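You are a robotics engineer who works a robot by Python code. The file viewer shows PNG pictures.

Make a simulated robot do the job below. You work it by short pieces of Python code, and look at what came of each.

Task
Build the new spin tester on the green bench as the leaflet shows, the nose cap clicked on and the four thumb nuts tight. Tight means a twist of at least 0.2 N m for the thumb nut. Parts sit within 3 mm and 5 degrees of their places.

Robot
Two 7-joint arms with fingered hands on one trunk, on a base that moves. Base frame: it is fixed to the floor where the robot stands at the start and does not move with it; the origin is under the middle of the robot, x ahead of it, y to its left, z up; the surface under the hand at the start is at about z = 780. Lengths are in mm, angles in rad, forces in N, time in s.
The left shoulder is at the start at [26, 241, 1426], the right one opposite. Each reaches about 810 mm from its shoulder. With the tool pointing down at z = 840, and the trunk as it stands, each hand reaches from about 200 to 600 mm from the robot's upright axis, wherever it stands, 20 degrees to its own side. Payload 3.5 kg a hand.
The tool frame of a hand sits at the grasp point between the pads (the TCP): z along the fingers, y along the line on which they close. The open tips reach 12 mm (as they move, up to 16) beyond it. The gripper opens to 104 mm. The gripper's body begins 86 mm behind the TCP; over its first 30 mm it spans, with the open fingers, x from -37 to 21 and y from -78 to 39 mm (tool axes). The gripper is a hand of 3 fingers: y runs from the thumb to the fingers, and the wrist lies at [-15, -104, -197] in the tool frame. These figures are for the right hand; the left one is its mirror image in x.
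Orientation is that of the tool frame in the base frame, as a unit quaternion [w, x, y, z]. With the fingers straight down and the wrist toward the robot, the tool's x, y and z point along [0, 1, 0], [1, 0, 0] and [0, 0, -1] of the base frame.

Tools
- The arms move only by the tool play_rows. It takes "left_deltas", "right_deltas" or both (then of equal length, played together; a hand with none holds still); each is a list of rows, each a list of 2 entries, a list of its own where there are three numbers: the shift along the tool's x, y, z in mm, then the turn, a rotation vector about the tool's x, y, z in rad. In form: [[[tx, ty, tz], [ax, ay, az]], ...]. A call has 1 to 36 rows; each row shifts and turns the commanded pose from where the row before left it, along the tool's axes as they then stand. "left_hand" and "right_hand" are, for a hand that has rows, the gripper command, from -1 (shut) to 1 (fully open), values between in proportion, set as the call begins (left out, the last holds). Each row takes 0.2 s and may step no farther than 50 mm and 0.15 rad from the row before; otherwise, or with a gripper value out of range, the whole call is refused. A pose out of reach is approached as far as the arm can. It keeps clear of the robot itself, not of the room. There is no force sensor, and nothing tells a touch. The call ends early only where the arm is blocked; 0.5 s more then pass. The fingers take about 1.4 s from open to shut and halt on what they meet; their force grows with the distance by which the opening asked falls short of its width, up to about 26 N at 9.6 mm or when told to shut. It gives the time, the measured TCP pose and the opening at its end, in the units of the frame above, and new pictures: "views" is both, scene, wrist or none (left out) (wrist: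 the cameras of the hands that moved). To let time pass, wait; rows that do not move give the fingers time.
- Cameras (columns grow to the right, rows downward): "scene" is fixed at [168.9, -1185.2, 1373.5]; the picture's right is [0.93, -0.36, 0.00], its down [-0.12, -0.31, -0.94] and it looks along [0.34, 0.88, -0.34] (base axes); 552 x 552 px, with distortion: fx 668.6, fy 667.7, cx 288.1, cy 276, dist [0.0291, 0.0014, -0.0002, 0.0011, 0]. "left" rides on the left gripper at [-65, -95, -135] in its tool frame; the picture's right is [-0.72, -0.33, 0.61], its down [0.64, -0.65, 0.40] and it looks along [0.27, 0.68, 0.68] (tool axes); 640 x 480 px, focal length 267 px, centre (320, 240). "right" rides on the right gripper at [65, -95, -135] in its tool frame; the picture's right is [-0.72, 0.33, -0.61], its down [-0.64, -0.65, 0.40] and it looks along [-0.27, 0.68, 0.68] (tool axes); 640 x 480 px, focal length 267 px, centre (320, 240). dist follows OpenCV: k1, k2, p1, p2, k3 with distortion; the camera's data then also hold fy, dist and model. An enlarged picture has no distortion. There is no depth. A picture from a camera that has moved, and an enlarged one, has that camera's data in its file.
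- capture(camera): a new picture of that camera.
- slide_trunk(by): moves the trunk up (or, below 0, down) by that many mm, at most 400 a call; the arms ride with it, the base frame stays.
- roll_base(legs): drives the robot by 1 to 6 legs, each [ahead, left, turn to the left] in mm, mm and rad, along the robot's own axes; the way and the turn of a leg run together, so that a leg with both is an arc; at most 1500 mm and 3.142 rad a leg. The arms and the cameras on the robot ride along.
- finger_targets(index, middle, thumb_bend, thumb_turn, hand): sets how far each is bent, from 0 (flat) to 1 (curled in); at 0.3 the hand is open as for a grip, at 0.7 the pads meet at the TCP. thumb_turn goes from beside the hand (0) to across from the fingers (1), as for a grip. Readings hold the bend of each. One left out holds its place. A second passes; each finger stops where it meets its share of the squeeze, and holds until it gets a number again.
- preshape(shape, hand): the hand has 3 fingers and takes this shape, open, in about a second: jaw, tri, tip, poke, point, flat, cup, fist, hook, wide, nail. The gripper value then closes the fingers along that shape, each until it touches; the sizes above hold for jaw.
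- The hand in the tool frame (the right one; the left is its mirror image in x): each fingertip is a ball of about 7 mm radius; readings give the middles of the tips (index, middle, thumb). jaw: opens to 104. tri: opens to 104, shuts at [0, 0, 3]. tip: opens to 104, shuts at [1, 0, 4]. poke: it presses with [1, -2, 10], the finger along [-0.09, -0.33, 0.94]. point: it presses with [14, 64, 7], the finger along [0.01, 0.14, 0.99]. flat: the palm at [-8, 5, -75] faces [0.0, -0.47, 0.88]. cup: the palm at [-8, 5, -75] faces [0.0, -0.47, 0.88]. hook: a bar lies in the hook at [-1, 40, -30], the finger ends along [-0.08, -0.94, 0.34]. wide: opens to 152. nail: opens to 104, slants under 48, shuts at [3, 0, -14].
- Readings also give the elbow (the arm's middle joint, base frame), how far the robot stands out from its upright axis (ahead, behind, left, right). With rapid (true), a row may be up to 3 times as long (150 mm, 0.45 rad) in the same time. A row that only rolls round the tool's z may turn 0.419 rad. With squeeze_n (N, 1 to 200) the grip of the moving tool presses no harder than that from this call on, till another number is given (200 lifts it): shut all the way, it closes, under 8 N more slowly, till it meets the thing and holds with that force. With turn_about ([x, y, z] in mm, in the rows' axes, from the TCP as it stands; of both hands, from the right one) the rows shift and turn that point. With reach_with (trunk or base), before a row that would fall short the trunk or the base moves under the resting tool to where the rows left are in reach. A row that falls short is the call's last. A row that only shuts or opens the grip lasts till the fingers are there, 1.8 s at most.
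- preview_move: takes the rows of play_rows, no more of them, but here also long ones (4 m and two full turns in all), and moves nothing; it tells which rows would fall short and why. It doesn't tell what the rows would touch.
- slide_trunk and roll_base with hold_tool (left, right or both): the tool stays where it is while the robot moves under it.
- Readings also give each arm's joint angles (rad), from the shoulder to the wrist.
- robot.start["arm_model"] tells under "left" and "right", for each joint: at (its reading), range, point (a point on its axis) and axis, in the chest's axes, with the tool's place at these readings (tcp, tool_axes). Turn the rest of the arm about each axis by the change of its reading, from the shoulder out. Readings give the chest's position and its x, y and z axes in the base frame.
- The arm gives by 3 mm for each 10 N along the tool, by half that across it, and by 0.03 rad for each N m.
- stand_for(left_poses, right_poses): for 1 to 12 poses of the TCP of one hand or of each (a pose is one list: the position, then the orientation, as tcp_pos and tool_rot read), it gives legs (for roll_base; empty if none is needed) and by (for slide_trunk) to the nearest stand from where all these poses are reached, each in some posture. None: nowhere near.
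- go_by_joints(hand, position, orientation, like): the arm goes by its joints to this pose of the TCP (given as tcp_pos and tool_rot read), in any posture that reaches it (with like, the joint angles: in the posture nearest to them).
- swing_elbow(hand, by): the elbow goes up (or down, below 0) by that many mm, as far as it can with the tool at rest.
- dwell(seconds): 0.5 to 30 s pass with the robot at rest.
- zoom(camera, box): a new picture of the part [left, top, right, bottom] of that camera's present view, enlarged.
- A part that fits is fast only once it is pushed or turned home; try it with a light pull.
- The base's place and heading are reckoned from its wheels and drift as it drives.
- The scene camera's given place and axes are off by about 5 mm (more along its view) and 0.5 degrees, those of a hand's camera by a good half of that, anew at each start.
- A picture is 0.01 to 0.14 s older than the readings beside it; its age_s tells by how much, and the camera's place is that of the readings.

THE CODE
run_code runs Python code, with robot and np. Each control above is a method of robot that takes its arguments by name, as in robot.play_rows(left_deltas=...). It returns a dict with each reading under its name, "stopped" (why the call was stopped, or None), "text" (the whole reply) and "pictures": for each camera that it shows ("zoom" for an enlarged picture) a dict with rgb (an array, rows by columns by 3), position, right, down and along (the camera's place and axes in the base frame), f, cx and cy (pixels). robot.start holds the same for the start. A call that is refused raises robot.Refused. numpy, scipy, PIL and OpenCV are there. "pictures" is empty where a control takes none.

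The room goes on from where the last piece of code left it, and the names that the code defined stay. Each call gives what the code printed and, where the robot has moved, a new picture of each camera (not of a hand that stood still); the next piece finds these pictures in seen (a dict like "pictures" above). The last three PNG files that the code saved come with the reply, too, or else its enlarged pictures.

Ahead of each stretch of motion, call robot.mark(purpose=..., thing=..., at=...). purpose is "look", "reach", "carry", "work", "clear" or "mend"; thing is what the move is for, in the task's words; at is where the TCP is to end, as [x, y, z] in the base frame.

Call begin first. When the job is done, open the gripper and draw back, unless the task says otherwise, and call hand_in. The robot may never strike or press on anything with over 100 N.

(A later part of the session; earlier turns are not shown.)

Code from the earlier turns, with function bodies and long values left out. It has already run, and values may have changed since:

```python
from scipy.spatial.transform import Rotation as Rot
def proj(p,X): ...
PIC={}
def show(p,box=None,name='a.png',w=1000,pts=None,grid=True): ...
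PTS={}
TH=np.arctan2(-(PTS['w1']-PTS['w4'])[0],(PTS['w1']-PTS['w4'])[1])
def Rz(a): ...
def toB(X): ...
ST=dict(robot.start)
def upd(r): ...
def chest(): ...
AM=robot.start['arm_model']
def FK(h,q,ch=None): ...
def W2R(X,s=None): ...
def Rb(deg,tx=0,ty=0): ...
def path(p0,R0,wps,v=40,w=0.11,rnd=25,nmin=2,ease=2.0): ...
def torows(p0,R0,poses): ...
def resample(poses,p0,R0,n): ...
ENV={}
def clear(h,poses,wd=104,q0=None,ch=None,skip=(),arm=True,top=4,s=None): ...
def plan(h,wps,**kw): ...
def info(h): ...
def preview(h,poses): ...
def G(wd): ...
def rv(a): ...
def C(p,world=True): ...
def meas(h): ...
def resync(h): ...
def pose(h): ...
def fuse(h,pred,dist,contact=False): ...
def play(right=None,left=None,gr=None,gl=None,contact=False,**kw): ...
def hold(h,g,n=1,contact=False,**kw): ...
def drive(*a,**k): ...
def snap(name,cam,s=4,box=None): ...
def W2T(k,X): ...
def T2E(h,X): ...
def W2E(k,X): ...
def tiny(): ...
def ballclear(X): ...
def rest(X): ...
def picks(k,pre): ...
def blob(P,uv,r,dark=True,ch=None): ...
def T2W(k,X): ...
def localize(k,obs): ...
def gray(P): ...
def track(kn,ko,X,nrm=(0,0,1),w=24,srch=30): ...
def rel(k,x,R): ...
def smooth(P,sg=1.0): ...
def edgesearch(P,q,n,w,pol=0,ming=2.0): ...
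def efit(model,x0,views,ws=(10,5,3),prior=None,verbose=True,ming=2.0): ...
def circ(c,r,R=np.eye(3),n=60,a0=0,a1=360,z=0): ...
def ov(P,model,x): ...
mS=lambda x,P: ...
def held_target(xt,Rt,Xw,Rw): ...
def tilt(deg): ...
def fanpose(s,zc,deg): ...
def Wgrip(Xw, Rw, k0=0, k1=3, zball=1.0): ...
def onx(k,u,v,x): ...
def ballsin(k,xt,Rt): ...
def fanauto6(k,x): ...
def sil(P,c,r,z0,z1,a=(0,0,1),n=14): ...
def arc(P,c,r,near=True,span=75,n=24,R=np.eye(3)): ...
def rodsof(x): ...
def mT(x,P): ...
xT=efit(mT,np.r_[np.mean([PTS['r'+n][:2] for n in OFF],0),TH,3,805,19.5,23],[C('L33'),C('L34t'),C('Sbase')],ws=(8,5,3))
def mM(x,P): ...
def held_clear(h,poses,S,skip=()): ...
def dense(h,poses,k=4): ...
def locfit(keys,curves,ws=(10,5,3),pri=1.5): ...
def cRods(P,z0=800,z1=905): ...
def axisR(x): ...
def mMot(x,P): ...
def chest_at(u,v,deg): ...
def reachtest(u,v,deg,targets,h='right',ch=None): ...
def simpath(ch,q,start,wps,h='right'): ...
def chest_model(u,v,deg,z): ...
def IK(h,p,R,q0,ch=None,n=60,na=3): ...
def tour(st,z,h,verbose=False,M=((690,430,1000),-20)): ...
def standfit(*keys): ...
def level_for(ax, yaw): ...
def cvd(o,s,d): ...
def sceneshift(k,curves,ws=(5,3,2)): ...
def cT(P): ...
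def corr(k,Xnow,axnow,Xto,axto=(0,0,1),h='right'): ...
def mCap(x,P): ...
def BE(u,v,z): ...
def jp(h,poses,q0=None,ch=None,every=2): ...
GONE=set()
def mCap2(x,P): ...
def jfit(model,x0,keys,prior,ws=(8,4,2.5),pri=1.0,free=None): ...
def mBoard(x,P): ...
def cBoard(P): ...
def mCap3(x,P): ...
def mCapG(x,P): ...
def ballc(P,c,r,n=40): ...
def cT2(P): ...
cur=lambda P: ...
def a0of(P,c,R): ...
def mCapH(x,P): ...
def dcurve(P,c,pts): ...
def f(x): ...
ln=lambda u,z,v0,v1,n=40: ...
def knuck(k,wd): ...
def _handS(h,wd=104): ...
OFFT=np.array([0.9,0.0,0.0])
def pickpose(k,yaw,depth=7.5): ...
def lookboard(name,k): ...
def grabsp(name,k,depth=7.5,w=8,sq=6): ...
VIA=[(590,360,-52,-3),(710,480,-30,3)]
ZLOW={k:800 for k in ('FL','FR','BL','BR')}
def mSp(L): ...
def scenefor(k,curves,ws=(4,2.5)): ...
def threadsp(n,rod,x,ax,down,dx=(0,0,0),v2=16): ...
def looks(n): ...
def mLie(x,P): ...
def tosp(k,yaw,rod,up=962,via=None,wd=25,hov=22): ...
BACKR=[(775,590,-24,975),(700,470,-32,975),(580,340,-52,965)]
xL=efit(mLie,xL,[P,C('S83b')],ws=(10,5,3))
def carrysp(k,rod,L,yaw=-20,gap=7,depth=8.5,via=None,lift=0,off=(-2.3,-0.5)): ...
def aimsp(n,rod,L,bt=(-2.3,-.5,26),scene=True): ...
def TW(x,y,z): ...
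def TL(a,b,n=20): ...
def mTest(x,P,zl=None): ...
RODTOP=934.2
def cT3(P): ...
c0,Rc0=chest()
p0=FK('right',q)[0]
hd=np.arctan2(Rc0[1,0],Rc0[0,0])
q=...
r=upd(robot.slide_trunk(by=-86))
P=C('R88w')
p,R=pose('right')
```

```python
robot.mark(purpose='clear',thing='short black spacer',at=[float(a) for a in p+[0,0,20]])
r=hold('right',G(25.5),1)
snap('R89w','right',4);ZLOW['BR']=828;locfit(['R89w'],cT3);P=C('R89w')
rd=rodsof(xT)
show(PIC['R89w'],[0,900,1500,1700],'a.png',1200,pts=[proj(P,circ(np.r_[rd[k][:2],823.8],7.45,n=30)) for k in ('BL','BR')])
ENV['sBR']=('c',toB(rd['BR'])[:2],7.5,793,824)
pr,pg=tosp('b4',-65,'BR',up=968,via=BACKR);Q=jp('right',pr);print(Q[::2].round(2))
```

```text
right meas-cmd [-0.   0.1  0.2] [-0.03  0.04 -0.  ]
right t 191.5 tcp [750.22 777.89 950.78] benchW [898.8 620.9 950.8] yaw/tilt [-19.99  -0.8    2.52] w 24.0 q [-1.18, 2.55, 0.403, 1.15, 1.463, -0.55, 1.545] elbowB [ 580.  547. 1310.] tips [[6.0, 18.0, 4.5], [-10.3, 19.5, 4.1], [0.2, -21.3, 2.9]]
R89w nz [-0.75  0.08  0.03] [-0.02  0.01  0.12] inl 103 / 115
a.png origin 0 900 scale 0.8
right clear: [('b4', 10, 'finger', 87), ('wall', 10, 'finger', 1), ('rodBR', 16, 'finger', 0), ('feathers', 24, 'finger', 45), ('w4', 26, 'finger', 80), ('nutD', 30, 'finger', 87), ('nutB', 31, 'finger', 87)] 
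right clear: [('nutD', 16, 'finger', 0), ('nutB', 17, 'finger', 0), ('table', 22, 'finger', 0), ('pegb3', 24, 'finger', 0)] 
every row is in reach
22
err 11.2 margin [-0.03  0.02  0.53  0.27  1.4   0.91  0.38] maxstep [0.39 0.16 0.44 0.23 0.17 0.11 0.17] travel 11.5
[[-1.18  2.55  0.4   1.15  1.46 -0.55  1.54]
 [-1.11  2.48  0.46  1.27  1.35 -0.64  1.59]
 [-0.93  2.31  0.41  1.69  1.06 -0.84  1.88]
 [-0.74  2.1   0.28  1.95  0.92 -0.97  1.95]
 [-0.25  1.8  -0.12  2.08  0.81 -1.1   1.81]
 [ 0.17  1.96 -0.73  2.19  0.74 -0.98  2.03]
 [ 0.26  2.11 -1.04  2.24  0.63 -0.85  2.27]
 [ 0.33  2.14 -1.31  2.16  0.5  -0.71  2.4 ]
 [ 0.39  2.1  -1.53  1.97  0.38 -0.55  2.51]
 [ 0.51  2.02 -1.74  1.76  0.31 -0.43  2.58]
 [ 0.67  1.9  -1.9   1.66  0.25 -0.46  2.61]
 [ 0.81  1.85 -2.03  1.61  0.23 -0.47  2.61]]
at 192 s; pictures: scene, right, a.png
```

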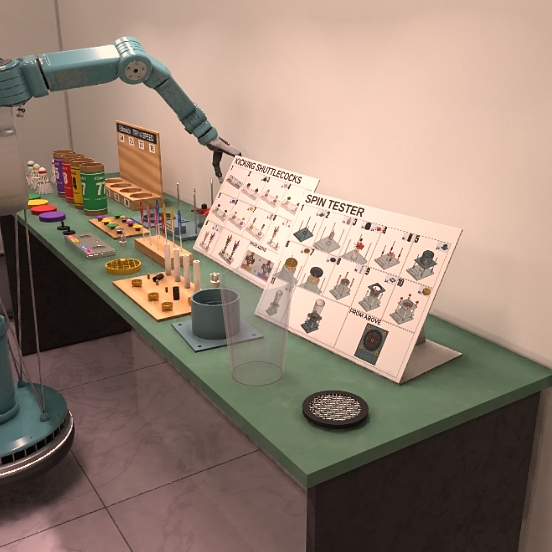

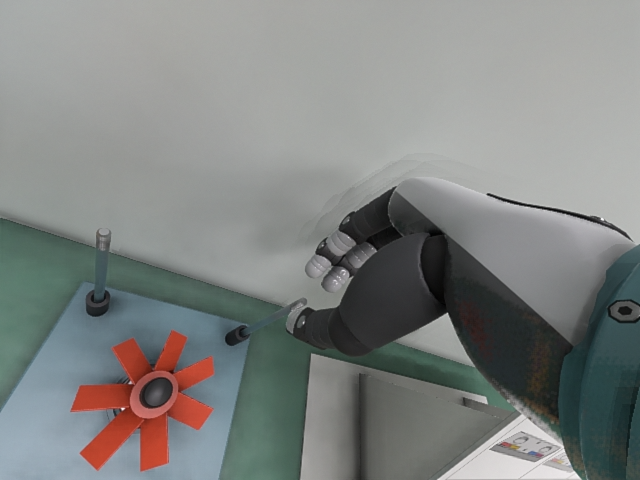

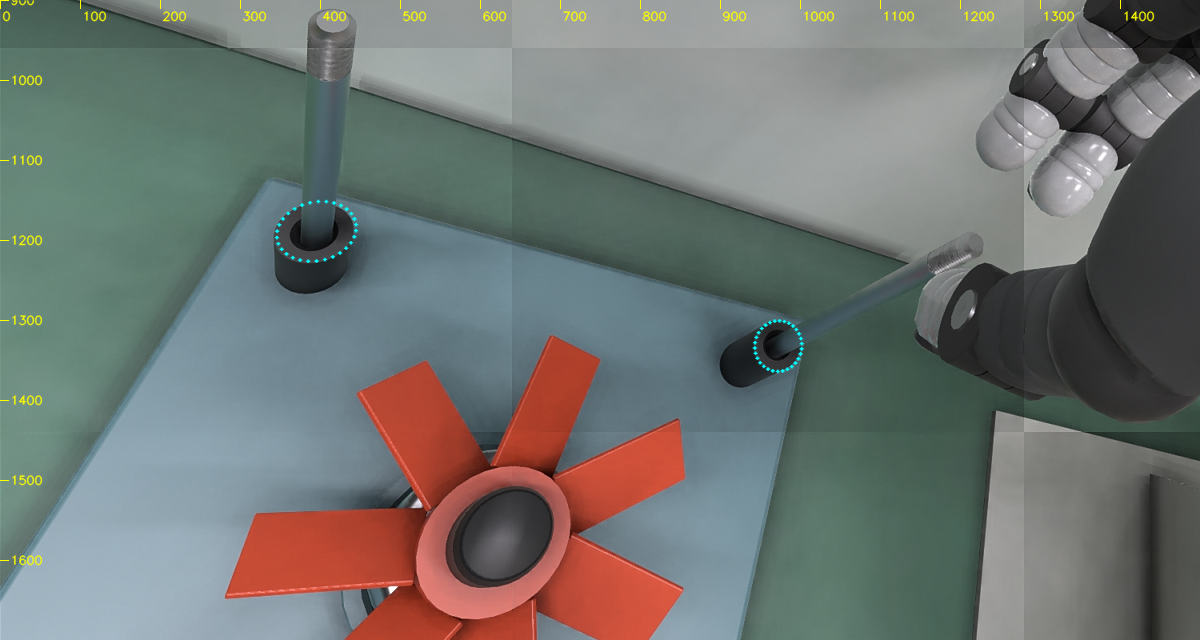

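```python
robot.mark(purpose='reach',thing='short black spacer',at=[float(a) for a in pg])
r=play(right=pr)
t=lookboard('R90','b4');P=C('R90')
show(PIC['R90'],[0,400,1700,1800],'a.png',1100,pts=[proj(P,c) for c in cBoard(P)+mLie(xL,P)])
```

```text
right meas-cmd [ 1.6 -0.5 -4.1] [-0.05 -0.33  0.02]
right t 196.4 tcp [452.66 249.37 832.5 ] benchW [501.2 162.9 832.5] yaw/tilt [-64.98  -0.2    0.19] w 23.9 q [0.576, 1.815, -1.876, 1.602, 0.131, -0.456, 2.794] elbowB [ 370.  312. 1293.] tips [[6.0, 18.0, 4.5], [-10.3, 19.5, 4.1], [0.2, -21.3, 2.9]]
R90 nz [ 1.41  0.17 -1.09] [-0.08 -0.1   0.17] inl 107 / 113
b4 top in tool [-4.22  0.79 13.73] offset [-2.    0.06  0.91]
a.png origin 0 400 scale 0.6471
at 196 s; pictures: scene, right, a.png
```

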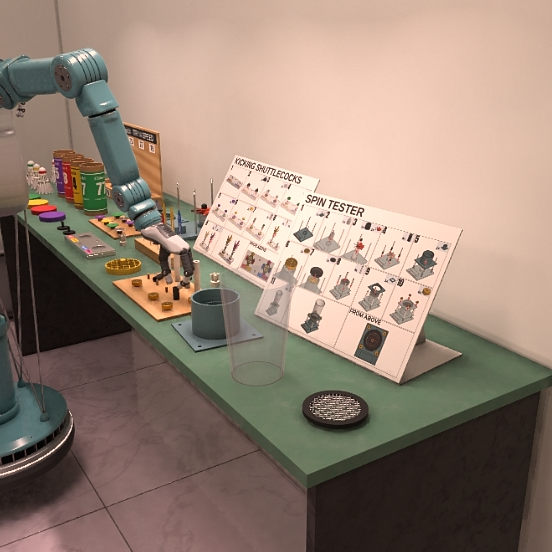

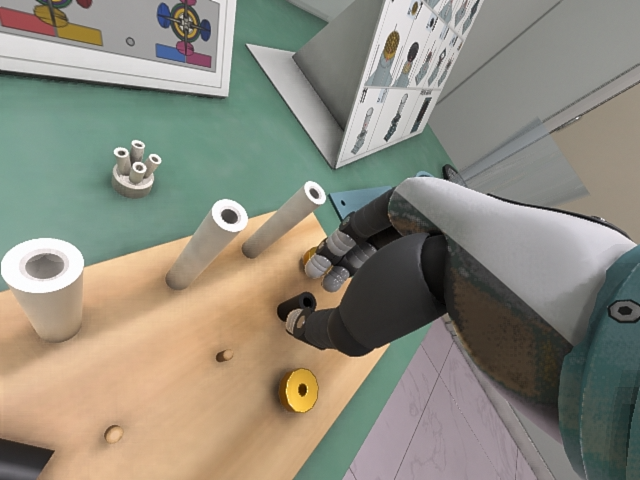

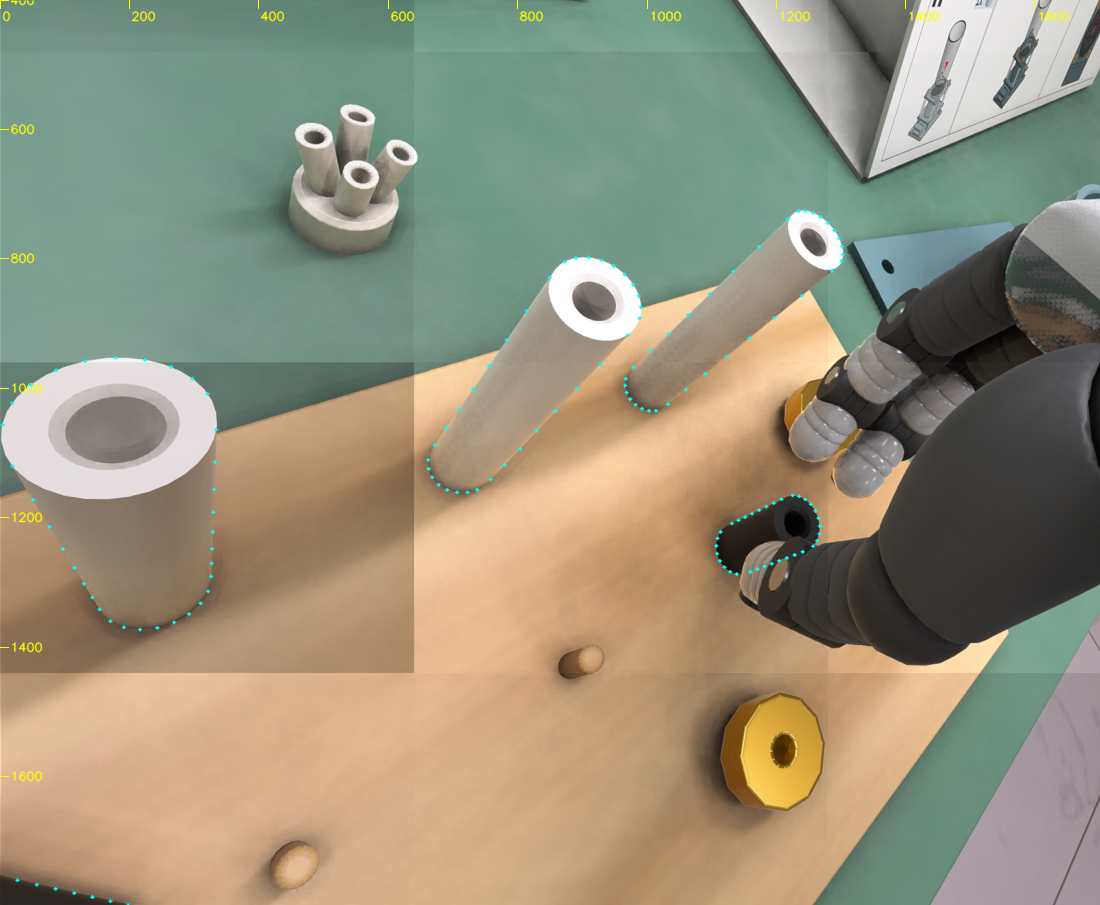

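```python
SPT=np.array([-2.3,0.5,0])
grabsp('R90','b4',depth=8.5,w=4.5,sq=5)
def carrysp(k,rod,L,yaw=-20,gap=7,depth=8.5,via=None,lift=0,off=(-2.6,-0.2),quiet=False):
    p,R=pose('right');Rt=Rb(yaw);bt=np.r_[off,4.5-depth+L]
    pt=W2R(np.r_[rodsof(xT)[rod][:2],RODTOP+gap])+OFFT-Rt@bt
    zc=958+bt[2];via=via or VIA
    wp=([(p+[0,0,lift],R,12)] if lift else [])+[(np.r_[p[:2],max(p[2]+lift+30,884+bt[2])],R)]+[(np.r_[BE(u,v,0)[:2],zc+dz],Rb(y)) for u,v,y,dz in via]+[(pt+[-3,-3,20],Rt,38),(pt,Rt,12)]
    pr=plan('right',wp,v=42);d=dense('right',pr)
    Q=jp('right',dense('right',pr,2));i=np.abs(Q[:,1]-1.57).argmin();print('   end',Q[-1].round(2),'nearest singular',Q[i,:3].round(2),'min j1',Q[:,0].min().round(2))
    if not quiet:
        GONE.add(k);ENV.pop(k,None);ENV['peg'+k]=('c',toB(PTS[k])[:2],3,787,802)
        clear('right',d[8:],12,arm=False);held_clear('right',d[16:-12],[np.r_[bt-[0,0,z],7.5] for z in np.arange(5,L,10)]);print(len(pr))
        r=robot.preview_move(right_deltas=torows(*pose('right'),pr+[(pt-[0,0,z],Rt) for z in (30,60,95)])[:36]);print(r['text'].split('\n')[0][:300]);assert 'every row is in reach' in r['text']
    return pr,pt
for via in ([(580,320,-52,-5),(700,470,-32,3)],[(640,280,-45,-40),(700,420,-25,-10)],[(560,330,-52,-5),(660,500,-32,3)],[(620,250,-30,-60),(690,400,-10,-20)],[(540,330,-40,-5),(640,520,-10,3)]):
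    print(via);carrysp('b4','FR',30,via=via,lift=22,quiet=True)
```

```text
right meas-cmd [ 1.2  0.2 -0.8] [ 0.11  0.02 -0.  ]
right t 197.5 tcp [451.92 248.07 813.38] benchW [500.2 161.7 813.4] yaw/tilt [-64.98   0.17   0.  ] w 23.9 q [0.588, 1.756, -1.918, 1.543, 0.101, -0.445, 2.848] elbowB [ 381.  311. 1276.] tips [[6.0, 18.0, 4.5], [-10.3, 19.5, 4.1], [0.2, -21.3, 2.9]]
right meas-cmd [ 0.4  0.2 -0.3] [ 0.05  0.01 -0.02]
right t 198.8 tcp [451.92 248.07 813.38] benchW [500.2 161.7 813.4] yaw/tilt [-64.98   0.17   0.  ] w 7.0 q [0.588, 1.756, -1.918, 1.543, 0.101, -0.445, 2.848] elbowB [ 381.  311. 1276.] tips [[6.0, 9.0, 4.2], [-10.6, 10.3, 4.5], [0.0, -12.0, 2.7]]
[(580, 320, -52, -5), (700, 470, -32, 3)]
err 0.1 margin [1.68 0.4  0.44 0.29 2.06 0.44 0.15] maxstep [0.11 0.08 0.08 0.06 0.06 0.07 0.07] travel 9.1
   end [ 0.82  1.   -0.77  1.81  0.56 -1.53  1.28] nearest singular [ 0.56  1.56 -0.71] min j1 0.52
[(640, 280, -45, -40), (700, 420, -25, -10)]
err 0.1 margin [1.64 0.5  0.44 0.49 2.05 0.44 0.15] maxstep [0.11 0.08 0.08 0.04 0.05 0.08 0.07] travel 8.6
   end [ 0.82  1.   -0.76  1.81  0.55 -1.54  1.28] nearest singular [ 0.54  1.53 -0.7 ] min j1 0.49
[(560, 330, -52, -5), (660, 500, -32, 3)]
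err 0.1 margin [1.73 0.38 0.44 0.17 2.11 0.44 0.15] maxstep [0.11 0.08 0.08 0.07 0.06 0.06 0.07] travel 9.1
   end [ 0.86  1.02 -0.82  1.81  0.57 -1.52  1.31] nearest singular [ 0.61  1.57 -0.79] min j1 0.58
[(620, 250, -30, -60), (690, 400, -10, -20)]
err 0.1 margin [0.21 0.27 0.44 0.5  1.86 1.08 0.15] maxstep [0.28 0.14 0.21 0.04 0.06 0.14 0.16] travel 10.9
   end [-0.94  2.29  0.46  1.81  0.99 -0.91  1.93] nearest singular [-0.13  1.72 -0.18] min j1 -0.94
[(540, 330, -40, -5), (640, 520, -10, 3)]
err 0.1 margin [1.61 0.3  0.44 0.1  2.13 0.42 0.15] maxstep [0.11 0.11 0.08 0.07 0.06 0.1  0.07] travel 10.0
   end [ 0.8   0.98 -0.72  1.81  0.54 -1.55  1.26] nearest singular [ 0.48  1.57 -0.66] min j1 0.46
at 199 s; pictures: scene, right, 998_zoom.png, 1000_zoom.png
```

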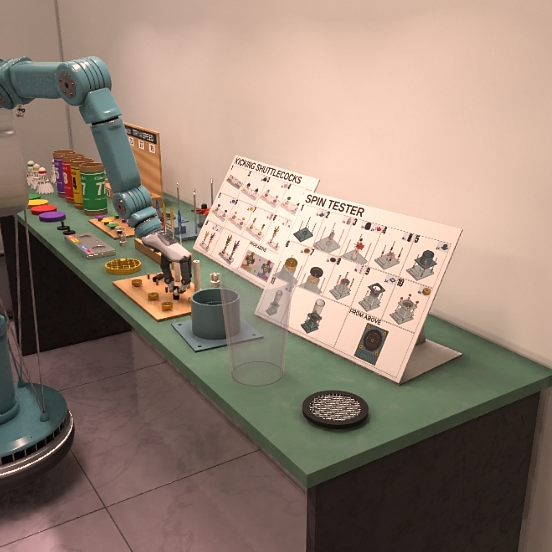

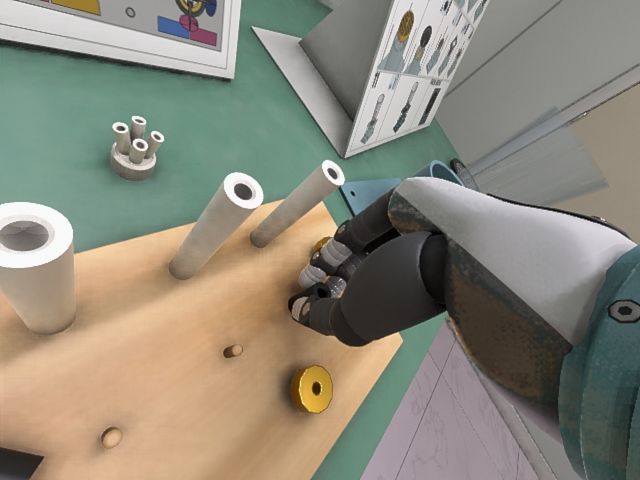

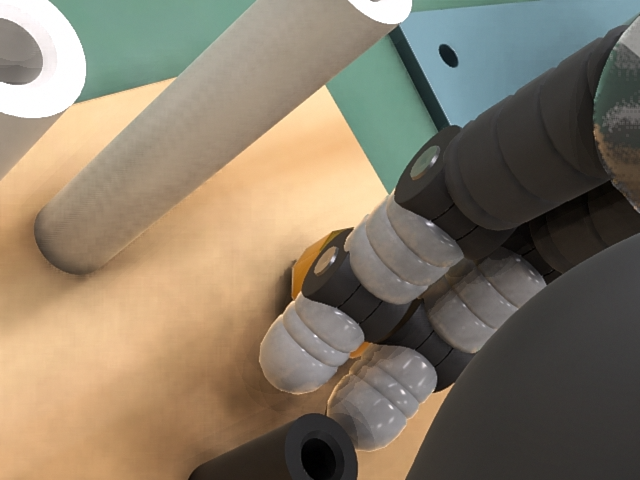

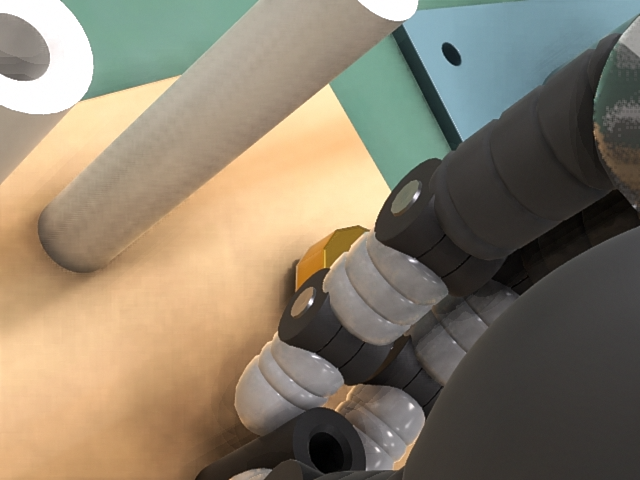

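```python
pr,pt=carrysp('b4','FR',30,via=[(565,325,-56,-5),(675,490,-38,3)],lift=22)
robot.mark(purpose='carry',thing='short black spacer',at=[float(a) for a in pt])
r=play(right=pr)
looks(91)
x,ax=aimsp(91,'FR',30)
```

```text
err 0.1 margin [1.73 0.39 0.44 0.22 2.08 0.43 0.15] maxstep [0.11 0.08 0.08 0.07 0.06 0.06 0.07] travel 9.1
   end [ 0.86  1.02 -0.83  1.81  0.58 -1.52  1.31] nearest singular [ 0.6  1.6 -0.8] min j1 0.58
right clear: [('pegb4', 19, 'finger', 0), ('rodFR', 25, 'finger', 75), ('w4', 26, 'finger', 0), ('nutB', 30, 'finger', 0)] 
held clear [('feathers', (21, 28)), ('rodFR', (28, 55)), ('w4', (40, 1)), ('w3', (41, 7))]
21
every row is in reach
right meas-cmd [-1.   0.2  0.9] [ 0.28 -0.05 -0.12]
right t 203.5 tcp [634.25 755.25 967.92] benchW [780.6 622.  967.9] yaw/tilt [-20.1   -0.01   0.23] w 6.4 q [-0.923, 2.313, 0.435, 1.81, 0.993, -0.892, 1.95] elbowB [ 543.  473. 1346.] tips [[6.0, 8.4, 3.9], [-11.4, 8.9, 3.7], [0.0, -12.0, 2.7]]
R91w nz [-0.8   0.31  0.02] [-0.08 -0.01  0.04] inl 294 / 320
scene shift [-0.09]
fit [625.68 774.29 942.37   0.     0.04] inliers 106 of 130 rms 0.32
bottom - rod top [-0.25  0.08  8.17] axis [ 0.04 -0.    1.  ] in tool [-2.92  0.13 25.69] at tips [-2.84  0.98  3.5 ]
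at 203 s; pictures: scene, right, a.png
```

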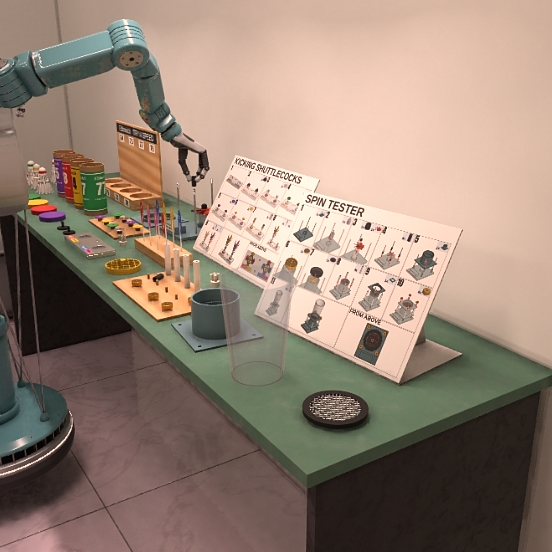

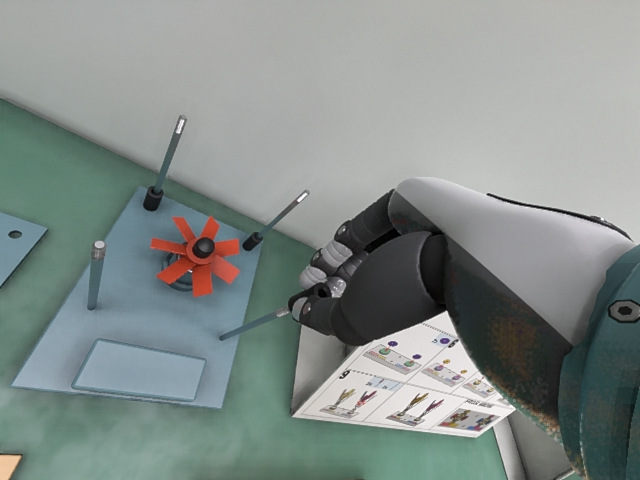

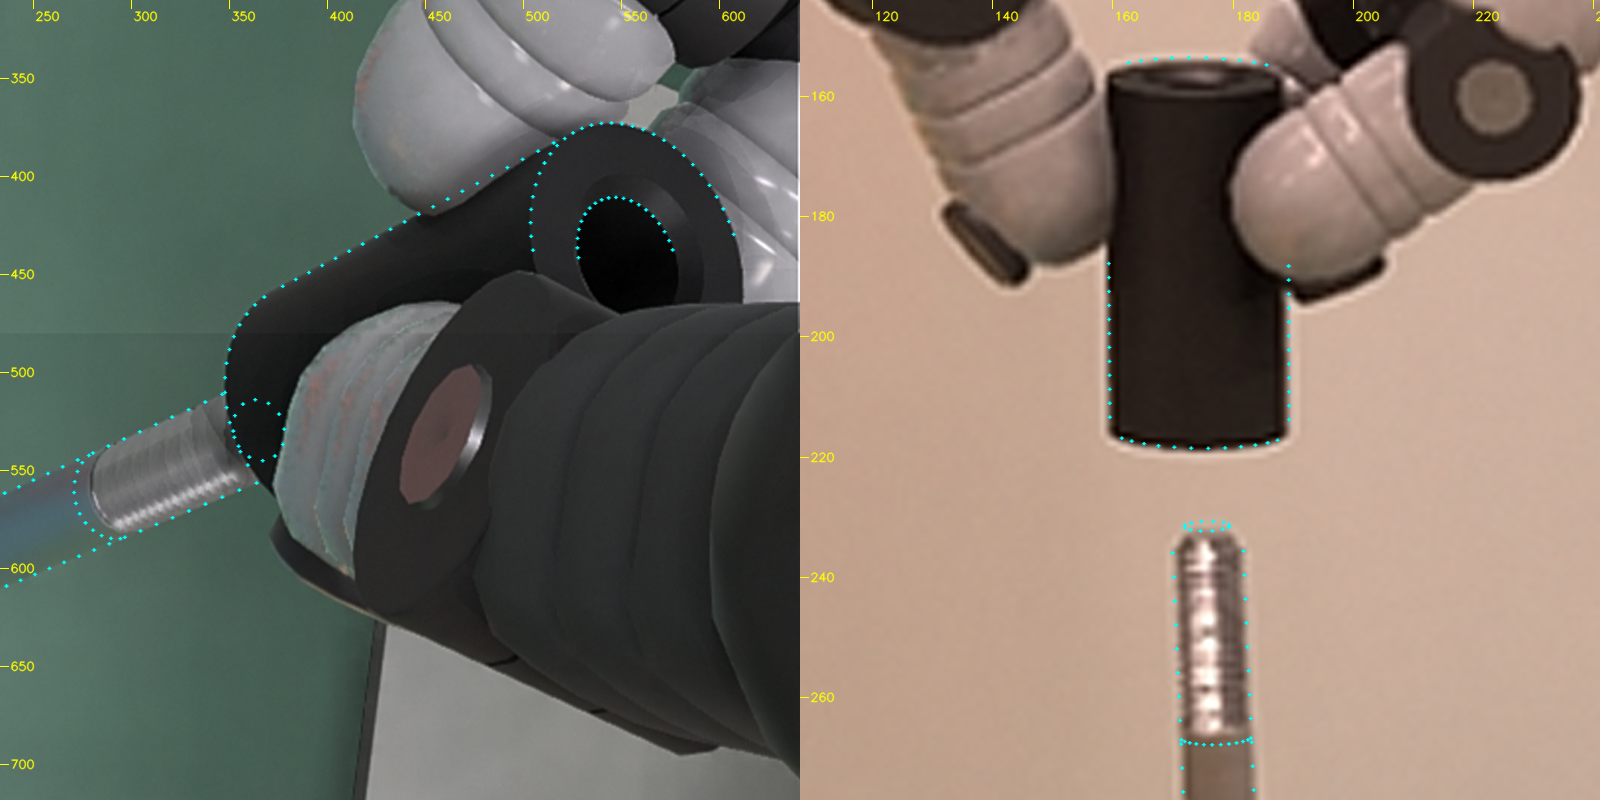

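```python
p,R=pose('right')
for dn in (100,85,70):
    pr=threadsp(91,'FR',x,ax,dn,v2=20);print(dn,len(pr),pr[-1][0][2].round(1),end=' ');preview('right',pr)
pr=threadsp(91,'FR',x,ax,100,v2=20);clear('right',pr,22,skip=('rodFR',));print(jp('right',pr)[-1].round(2))
```

```text
100 10 862.2 right hand would fall short: row 10 (row 10: joint 1, 2 at its end (1 is at the shoulder); short by 6.0 mm and 0.0 rad; another posture of the arm reaches the last pose; with reach_with the robot looks for a place from which the rows are in reach)
85 9 877.2 every row is in reach
70 8 892.2 every row is in reach
right clear: [('fan', 22, 'finger', 9), ('display', 31, 'finger', 9), ('motor', 49, 'finger', 9), ('cap', 51, 'finger', 9)] ('ikerr 21.6', 'q', [-1.13, 2.4, 0.32, 1.74, 0.67, -0.72, 2.33], 'elbow', [567.0, 501.0, 1309.0])
err 33.1 margin [0.02 0.05 2.12 0.68 1.87 1.08 0.62] maxstep [0.05 0.1  0.09 0.04 0.09 0.07 0.14] travel 2.0
[-1.13  2.4   0.32  1.74  0.67 -0.72  2.33]
at 203 s; pictures: scene
```

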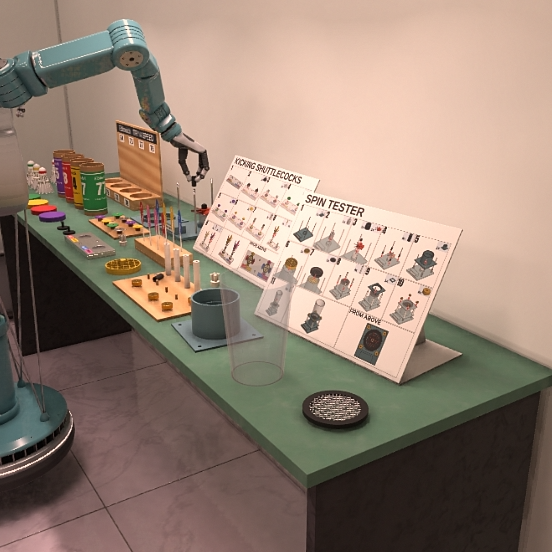

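```python
pr=threadsp(91,'FR',x,ax,84,v2=20)
robot.mark(purpose='carry',thing='short black spacer',at=[float(a) for a in pr[-1][0]])
r=play(right=pr)
snap('R92','right',6,[230,220,390,380])
robot.mark(purpose='clear',thing='short black spacer',at=[float(a) for a in pr[-1][0]+[0,0,90]])
r=hold('right',G(25.5),1)
ZLOW['FR']=828;snap('R92w','right',4);locfit(['R92w'],cT3);P=C('R92w');ENV['sFR']=('c',toB(rd['FR'])[:2],7.5,793,824)
show(PIC['R92w'],[0,300,1700,1900],'a.png',1000,pts=[proj(P,circ(np.r_[rd[k][:2],823.8],7.45,n=30)) for k in ('BL','BR','FR')])
```

```text
right meas-cmd [-1.5 -0.8  0.5] [-0.05  0.21 -0.07]
right t 205.6 tcp [632.61 754.83 878.53] benchW [779.  621.9 878.5] yaw/tilt [-20.15  -2.03   0.24] w 6.4 q [-1.182, 2.456, 0.367, 1.688, 0.745, -0.787, 2.306] elbowB [ 575.  522. 1303.] tips [[6.0, 8.4, 3.9], [-11.4, 8.9, 3.7], [0.0, -12.0, 2.7]]
right meas-cmd [-0.8 -0.7  0.5] [-0.04  0.07 -0.02]
right t 206.9 tcp [632.3  754.55 878.71] benchW [778.6 621.7 878.7] yaw/tilt [-20.16  -2.01   0.22] w 23.2 q [-1.18, 2.456, 0.367, 1.689, 0.745, -0.787, 2.304] elbowB [ 573.  514. 1303.] tips [[5.7, 19.8, 4.4], [-10.8, 19.6, 3.5], [0.1, -19.9, 3.2]]
R92w nz [-0.65  0.13 -0.4 ] [-0.11 -0.15  0.13] inl 176 / 200
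a.png origin 0 300 scale 0.5882
at 207 s; pictures: scene, right, a.png
```

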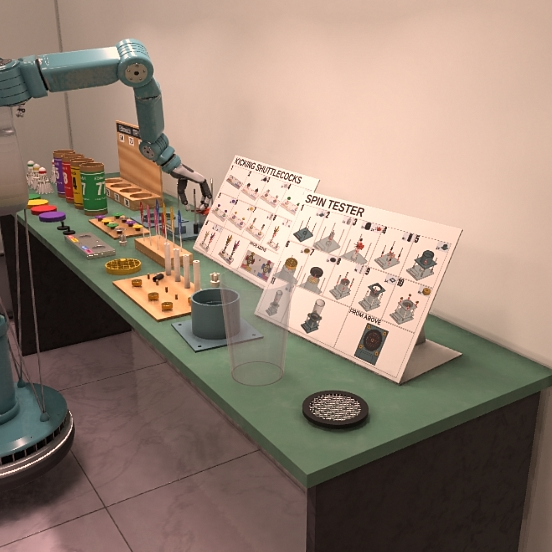

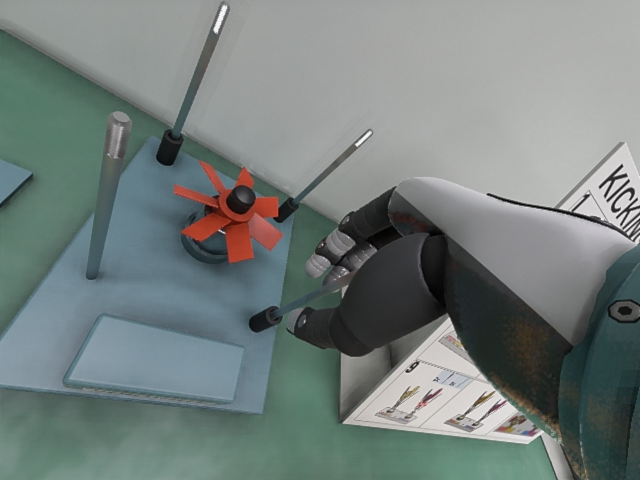

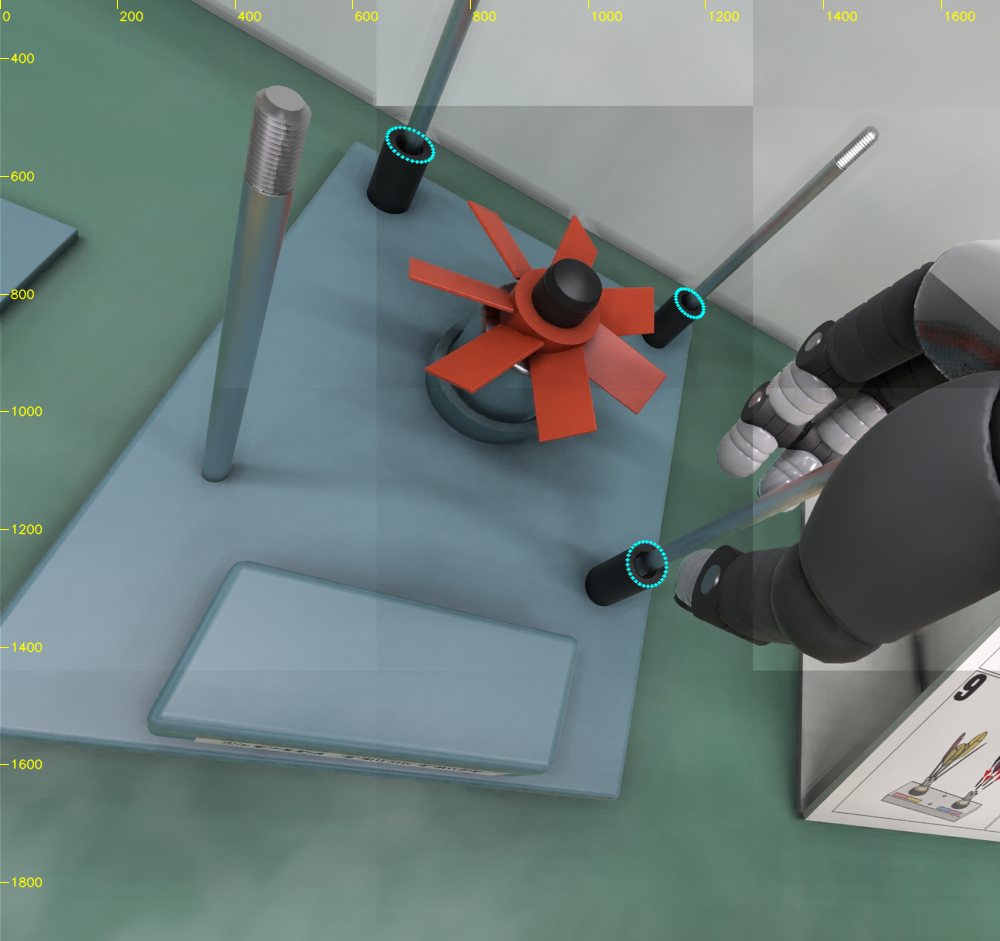

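```python
def IK2(h,p,R,q0,ch=None,lam=1e-3,sc=200,W=None,kn=0.0,qr=None,n=40,mar=0.0):
    m=AM[h];q=np.array(q0,float);W=np.ones(7) if W is None else np.array(W,float)
    for it in range(n):
        pp,RR,pts,ax=FK(h,q,ch);e=np.r_[(p-pp)/sc,Rot.from_matrix(R@RR.T).as_rotvec()]
        if np.abs(e).max()<5e-4 and it>0:break
        J=np.r_[np.cross(ax,pp-pts).T/sc,ax.T];w=W.copy()
        for _ in range(3):
            dq=w*(J.T@np.linalg.solve((J*w)@J.T+lam*np.eye(6),e));bad=((q+dq<m['lo']-.02+mar)|(q+dq>m['hi']-mar))&(w>0)
            if not bad.any():break
            w[bad]=0
        if it==0 and kn:
            nv=np.linalg.svd(J)[2][-1];dq=dq+nv*(nv@(qr-q))*kn
        q=np.clip(q+dq,m['lo']-.02+mar,m['hi']-mar)
    return q,np.linalg.norm(e[:3])*sc,np.linalg.norm(e[3:])
def mk(start,wps): 
    P_=[(BE(*w[:3]),Rb(w[3])) for w in [start]+wps];return resample(path(*P_[0],P_[1:],v=42),*P_[0],50)
MV=[([.661,.672,-.672,1.344,.286,-.92,.745],mk((843,685,843,8),[(843,685,990,5),(705,430,1010,-28),(540,270,950,-52),(455,240,893,-62)]),[.799,2.131,-1.969,2.1,.145,-.688,2.545]),
([.967,1.812,-2.297,1.873,-.052,-.77,2.85],mk((454,241,801,-62),[(454,241,911,-62),(545,290,960,-50),(695,450,1010,-25),(832,676,1000,5),(842,684,880,8)]),[.754,.677,-.597,1.325,.527,-1.087,.574]),
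([.73,.679,-.607,1.307,.518,-1.04,.581],mk((840,681,865,8),[(840,681,975,0),(700,470,1000,-30),(560,370,965,-55),(498,330,909,-65),(502,328,838,-65)]),[-.761,.431,.681,2.145,.136,-1.36,1.306]),
([-.742,.414,.63,2.087,.096,-1.297,1.326],mk((501,330,814,-65),[(501,330,910,-65),(590,360,981,-52),(710,480,987,-30),(898,738,986,-20),(902,740,966,-20)]),[1.15,.37,-.667,.925,.23,-1.381,.97]),
([1.07,.295,-.723,.675,.175,-1.084,1.052],mk((900,740,866,-20),[(900,740,962,-20),(710,480,975,-30),(590,355,968,-52),(500,274,905,-65),(499,276,837,-65)]),[-.768,.429,.798,2.018,.222,-1.25,1.192]),
([-.744,.429,.752,1.941,.195,-1.18,1.21],mk((501,274,812,-65),[(501,274,910,-65),(590,360,981,-52),(700,470,987,-32),(775,585,987,-24),(897,618,987,-20),(899,621,968,-20)]),[1.011,.653,-.579,1.141,.38,-1.361,.859]),
([1.011,.653,-.579,1.141,.38,-1.361,.859],mk((899,621,968,-20),[(775,590,975,-24),(700,470,975,-32),(580,340,965,-52),(501,218,905,-65),(501,218,836,-65)]),[-.756,.478,.901,1.822,.342,-1.124,1.049]),
([-.754,.476,.909,1.826,.353,-1.138,1.037],mk((500,219,837,-65),[(500,219,910,-65),(580,340,979,-52),(700,470,987,-32),(775,585,987,-24),(897,618,987,-20),(900,621,965,-20)]),[-1.182,2.548,.473,1.11,1.515,-.651,1.424]),
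([-1.18,2.55,.403,1.15,1.463,-.55,1.545],mk((899,621,951,-20),[(899,621,968,-20),(775,590,975,-24),(700,470,975,-32),(580,340,965,-52),(501,163,905,-65),(501,163,833,-65)]),[.576,1.815,-1.876,1.602,.131,-.456,2.794]),
([.588,1.756,-1.918,1.543,.101,-.445,2.848],mk((500,162,813,-65),[(500,162,910,-65),(565,325,979,-56),(675,490,987,-38),(777,619,988,-20),(780,622,968,-20)]),[-.923,2.313,.435,1.81,.993,-.892,1.95])]
def runIK(q,poses,h='right',**k):
    Q=[np.array(q,float)];E=[]
    for p_,R_ in poses:q,e1,e2=IK2(h,p_,R_,Q[-1],**k);Q.append(q);E.append(e1+200*e2)
    return np.array(Q),max(E)
qr=np.array(AM['right']['at'])
for k in (dict(),dict(lam=1e-2),dict(kn=.005,qr=qr),dict(kn=.015,qr=qr),dict(kn=.005,qr=(AM['right']['lo']+AM['right']['hi'])/2),dict(W=[1,1,1,1,2,2,2]),dict(W=[1,1,1,1,.5,.5,.5])):
    print({a:(b if np.isscalar(b) else '') for a,b in k.items()},[round(float(np.abs(runIK(q0,ps_,**k)[0][-1]-q1).max()),2) for q0,ps_,q1 in MV])
```

```text
{} [0.06, 0.05, 0.06, 0.04, 0.07, 0.03, 0.06, 2.19, 0.14, 0.03]
{'lam': 0.01} [0.05, 0.06, 0.05, 0.03, 0.06, 0.02, 0.05, 2.19, 0.16, 0.02]
{'kn': 0.005, 'qr': ''} [0.03, 0.06, 0.06, 0.04, 0.05, 0.06, 0.06, 2.16, 0.01, 1.6]
{'kn': 0.015, 'qr': ''} [3.14, 0.07, 0.23, 0.16, 0.22, 0.21, 0.23, 2.13, 0.16, 1.66]
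{'kn': 0.005, 'qr': ''} [0.02, 0.09, 0.06, 0.05, 0.07, 0.07, 0.07, 2.16, 0.01, 1.61]
{'W': ''} [0.3, 0.43, 1.99, 0.03, 2.23, 2.18, 2.46, 0.02, 0.37, 1.71]
{'W': ''} [3.04, 1.91, 0.03, 0.12, 0.05, 0.11, 0.03, 2.22, 0.14, 0.29]
at 207 s; pictures: none, as the robot has not moved
```

```python
def IK(h,p,R,q0,ch=None,**k): return IK2(h,p,R,q0,ch,lam=1e-2,**{a:b for a,b in k.items() if a in('W','mar')})
VARS=[dict(lam=1e-2),dict(W=[1,1,1,1,1.6,1.6,1.6]),dict(W=[1,1,1,1,.6,.6,.6]),dict(kn=.006,qr=qr)]
def robust(q0,poses,start,h='right',show_=True,ch=None):
    d=resample(poses,*start,len(poses)*2);out=[]
    for k in VARS:
        if h=='left' and 'qr' in k:k=dict(k,qr=np.array(AM['left']['at']))
        Q,e=runIK(q0,d,h=h,ch=ch,**k);out.append((Q,e))
    Q,e=out[0];m=np.minimum(Q-AM[h]['lo'],AM[h]['hi']-Q).min(0)
    if show_:print('end',Q[-1].round(2),'err %.1f'%e,'margin',m.round(2),'| j1 of variants',[round(float(o[0][-1,0]),2) for o in out],'errs',[round(o[1]) for o in out],'max j2 %.2f'%Q[:,1].max())
    return Q
def Ry(d): return rv(np.array([0,np.radians(d),0.]))
Rh=Rb(-55)@Ry(90);print((Rz(-TH)@Rh).round(2))
q0=np.array(ST['right_joint angles']);st=pose('right');p,R=st
LB=toB(np.r_[xL[:2],0])
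res={}
for nm,via in dict(a=[(675,490,975,-38),(570,350,965,-52)],b=[(720,480,975,-25),(610,340,965,-40)],c=[(735,470,975,-10),(640,330,960,-25)],d=[(730,480,975,0),(660,330,950,-10)],e=[(700,520,975,10),(620,360,965,0)]).items():
    pr=plan('right',[(np.r_[p[:2],962],R,30)]+[(BE(*w[:3]),Rb(w[3])) for w in via]+[(BE(LB[0]-7,LB[1]-5,910),Rb(-55)),(BE(LB[0]-7,LB[1]-5,800),Rb(-55))],v=42)
    print(nm,end=' ');res[nm]=(robust(q0,pr,st)[-1],pr)
```

```text
[[ 0.    0.57  0.82]
 [ 0.   -0.82  0.57]
 [ 1.    0.   -0.  ]]
a end [ 0.2   1.71 -1.48  1.93  0.03 -0.85  2.82] err 0.1 margin [-0.03  0.11  1.08  0.21  1.96  0.99  0.18] | j1 of variants [0.2, 0.09, 0.36, 0.32] errs [0, 0, 0, 0] max j2 2.46
b end [ 0.33  1.7  -1.6   1.93  0.03 -0.85  2.79] err 0.1 margin [-0.03  0.11  0.97  0.3   1.96  1.15  0.21] | j1 of variants [0.33, 0.2, 0.53, 0.44] errs [0, 0, 0, 0] max j2 2.46
c end [ 0.53  1.71 -1.78  1.93  0.04 -0.85  2.76] err 0.2 margin [-0.03  0.11  0.79  0.31  1.97  1.15  0.25] | j1 of variants [0.53, 0.37, 0.76, 0.62] errs [0, 0, 0, 0] max j2 2.46
d end [ 0.73  1.72 -1.95  1.93  0.05 -0.86  2.71] err 0.2 margin [-0.03  0.11  0.61  0.31  1.97  1.15  0.29] | j1 of variants [0.73, 0.56, 0.98, 0.82] errs [0, 0, 0, 0] max j2 2.46
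e end [ 0.86  1.73 -2.07  1.93  0.05 -0.86  2.68] err 0.2 margin [-0.03  0.11  0.5   0.3   1.97  1.15  0.32] | j1 of variants [0.86, 0.69, 1.11, 0.96] errs [0, 0, 0, 0] max j2 2.46
at 207 s; pictures: none, as the robot has not moved
```

```python
FLb=toB(rd['FL'])
def retpath(start,phi=35,v1=(560,350,985),v2=(670,560,1020),r1=10,r2=60,zend=870):
    Rh=Rb(phi-90)@Ry(90)
    return path(*start,[(start[0]+[0,0,110],start[1]),(BE(*v1),Rb(-55)@Ry(r1)),(BE(*v2),Rb(phi-90)@Ry(r2)),(BE(FLb[0]-5,FLb[1]-8,990),Rh),(BE(FLb[0],FLb[1],950),Rh),(BE(FLb[0],FLb[1],zend),Rh)],v=42)
for nm,(q,pr) in res.items():
    for phi in (35,15):
        print(nm,phi,end=' ');rp=retpath(pr[-1],phi);Q=robust(q,rp,pr[-1])
rp=retpath(pr[-1],35);clear('right',resample(rp,*pr[-1],80)[15:],14,q0=robust(q,rp[:4],pr[-1],show_=False)[-1],top=6,skip=('rodFL',))
```

```text
a 35 end [ 0.07 -0.15  0.21  1.5  -1.58 -0.19  3.  ] err 173.6 margin [0.81 0.25 0.01 0.   1.28 0.83 0.  ] | j1 of variants [0.07, 0.24, 0.24, -1.11] errs [174, 198, 285, 340] max j2 2.26
a 15 end [ 0.02 -0.38  0.29  1.4  -1.89 -0.52  2.98] err 227.0 margin [0.79 0.02 0.01 0.01 0.97 0.48 0.  ] | j1 of variants [0.02, -1.08, -1.17, -0.71] errs [227, 335, 321, 363] max j2 2.26
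b 35 end [ 0.07 -0.16  0.22  1.5  -1.58 -0.18  3.  ] err 173.6 margin [0.81 0.24 0.01 0.   1.28 0.83 0.  ] | j1 of variants [0.07, 0.06, 0.23, -1.11] errs [174, 198, 285, 340] max j2 2.25
b 15 end [ 0.02 -0.38  0.29  1.4  -1.89 -0.52  2.98] err 227.0 margin [0.79 0.02 0.01 0.01 0.97 0.48 0.  ] | j1 of variants [0.02, -1.08, -0.84, -0.81] errs [227, 335, 376, 371] max j2 2.24
c 35 end [ 0.07 -0.16  0.22  1.5  -1.58 -0.18  3.  ] err 173.6 margin [0.81 0.24 0.01 0.   1.28 0.83 0.  ] | j1 of variants [0.07, 0.06, -0.87, -1.11] errs [174, 198, 345, 340] max j2 2.22
c 15 end [ 0.02 -0.38  0.29  1.4  -1.89 -0.52  2.98] err 227.0 margin [0.79 0.02 0.01 0.01 0.97 0.48 0.  ] | j1 of variants [0.02, -1.06, -1.14, -0.7] errs [227, 355, 324, 362] max j2 2.22
d 35 end [ 0.07 -0.16  0.21  1.5  -1.58 -0.18  3.  ] err 173.7 margin [0.8  0.25 0.   0.   1.28 0.83 0.  ] | j1 of variants [0.07, 0.46, 0.07, -1.11] errs [174, 198, 212, 340] max j2 2.21
d 15 end [ 0.02 -0.38  0.29  1.4  -1.89 -0.52  2.98] err 227.0 margin [0.79 0.02 0.01 0.01 0.97 0.48 0.  ] | j1 of variants [0.02, -1.08, -1.14, -0.71] errs [227, 335, 325, 363] max j2 2.21
e 35 end [ 0.07 -0.16  0.21  1.5  -1.58 -0.18  3.  ] err 173.7 margin [0.8  0.24 0.01 0.   1.28 0.83 0.  ] | j1 of variants [0.07, 0.07, 0.06, 0.05] errs [174, 198, 247, 213] max j2 2.21
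e 15 end [ 0.01 -0.39  0.3   1.41 -1.9  -0.51  2.97] err 227.0 margin [0.79 0.01 0.01 0.01 0.96 0.48 0.  ] | j1 of variants [0.01, -1.05, -0.85, -0.72] errs [227, 344, 376, 363] max j2 2.21
right clear: [('fan', 11, 'finger', 64), ('display', 23, 'palm', 64), ('table', 24, 'palm', 64), ('motor', 38, 'finger', 64), ('cap', 42, 'finger', 61), ('feathers', 46, 'finger', 13)] ('ikerr 76.8', 'q', [0.07, -0.16, 0.21, 1.5, -1.58, -0.18, 3.0], 'elbow', [292.0, 648.0, 958.0])
at 207 s; pictures: none, as the robot has not moved
```

```python
def sols(h,p,R,n=40,ch=None,seed=0):
    rng=np.random.default_rng(seed);m=AM[h];out=[]
    for i in range(n):
        q=m['lo']+(m['hi']-m['lo'])*rng.uniform(.15,.85,7)
        q,e1,e2=IKold(h,p,R,q,ch,n=80,na=25)
        if e1<.5 and e2<.01:
            mg=np.minimum(q-m['lo'],m['hi']-q);out.append((round(float(mg.min()),2),q))
    out.sort(key=lambda a:-a[0]);res=[]
    for mg,q in out:
        if all(np.abs(q-b).max()>.8 for _,b in res):res.append((mg,q))
    return res
def IKold(h,p,R,q0,ch=None,n=60,na=3):
    m=AM[h];q=np.array(q0,float)
    for it in range(n):
        pp,RR,pts,ax=FK(h,q,ch)
        e=np.r_[(p-pp)/200,Rot.from_matrix(R@RR.T).as_rotvec()]
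        if np.abs(e).max()<5e-4 and it>=na:break
        J=np.r_[np.cross(ax,pp-pts).T/200,ax.T];e2=e*min(1,.4/(np.linalg.norm(e)+1e-9));w=np.ones(7)
        for _ in range(3):
            Jw=J*w;dq=w*(Jw.T@np.linalg.solve(Jw@Jw.T+1e-3*np.eye(6),e2))
            bad=((q+dq<m['lo']+.02)|(q+dq>m['hi']-.02))&(w>0)
            if not bad.any():break
            w[bad]=0
        if it<na:
            g=np.maximum(0,m['lo']+.45-q)-np.maximum(0,q-m['hi']+.45);g[3]=0;nv=np.linalg.svd(J)[2][-1];dq=dq+nv*np.clip(nv@g*.6,-.05,.05)
        q=np.clip(q+dq,m['lo']+.02,m['hi']-.02)
    return q,np.linalg.norm(e[:3])*200,np.linalg.norm(e[3:])
for sgn in (90,-90):
  for phi in (-30,0,30,60,90):
    Rh=Rb(phi-sgn)@Ry(sgn);s_=sols('right',BE(FLb[0],FLb[1],950),Rh,16)
    print(sgn,phi,[(a,b.round(1).tolist(),int(FK('right',b)[2][3][2])) for a,b in s_[:3]])
```

```text
90 -30 []
90 0 [(0.41, [0.5, 0.2, -0.7, 1.3, 1.9, 1.6, 0.1], 985), (0.09, [0.8, 0.4, -1.3, 1.3, -0.7, -1.9, -2.8], 1036)]
90 30 [(0.58, [0.6, 0.7, -1.2, 1.6, 2.3, 1.4, 0.3], 1048), (0.44, [0.1, 0.0, -0.1, 1.6, 1.7, 0.6, -0.1], 955), (0.38, [1.0, 0.7, -1.8, 1.6, -0.6, -1.6, -2.6], 1100)]
90 60 [(0.86, [0.8, 1.0, -1.5, 1.6, 2.0, 0.9, 0.8], 1112), (0.72, [0.0, 0.3, -0.0, 1.6, -0.2, 0.0, 2.1], 970), (0.61, [0.0, 0.4, -0.1, 1.6, -1.9, -0.1, -2.4], 978)]
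90 90 [(0.68, [1.1, 1.0, -1.9, 1.2, 1.2, 0.9, 1.8], 1144), (0.68, [0.3, 0.3, 0.3, 1.2, 1.8, -1.0, -0.1], 983), (0.54, [1.2, 0.9, -2.0, 1.2, -1.9, -0.9, -1.4], 1152)]
-90 -30 [(0.8, [0.6, 0.7, -1.2, 1.7, -0.9, -1.2, 0.2], 1047), (0.45, [1.3, 0.7, -2.1, 1.7, -0.5, -1.6, 0.7], 1147), (0.38, [1.1, 0.7, -1.8, 1.7, 2.5, 1.5, -2.6], 1116)]
-90 0 [(0.78, [0.0, 0.5, -0.2, 1.7, -1.1, 0.0, -0.0], 990), (0.78, [0.1, 0.5, -0.2, 1.7, -0.1, 0.0, -0.9], 992), (0.78, [1.0, 1.0, -1.8, 1.7, -1.2, -0.9, 0.9], 1142)]
-90 30 [(1.12, [0.3, 0.9, -0.6, 1.4, -0.2, 0.7, -0.5], 1067), (0.91, [0.2, 0.5, 0.0, 1.4, -1.0, 0.9, -0.0], 999), (0.73, [1.1, 1.1, -1.8, 1.4, 0.9, 0.8, -1.2], 1162)]
-90 60 [(0.39, [0.9, 0.6, -0.9, 0.5, -0.5, 1.6, -0.4], 1095), (0.37, [1.2, 0.7, -2.1, 0.5, 0.6, 1.6, -0.7], 1128), (0.19, [0.8, 0.4, 0.2, 0.5, -1.5, 1.8, -0.3], 1072)]
-90 90 []
at 207 s; pictures: none, as the robot has not moved
```

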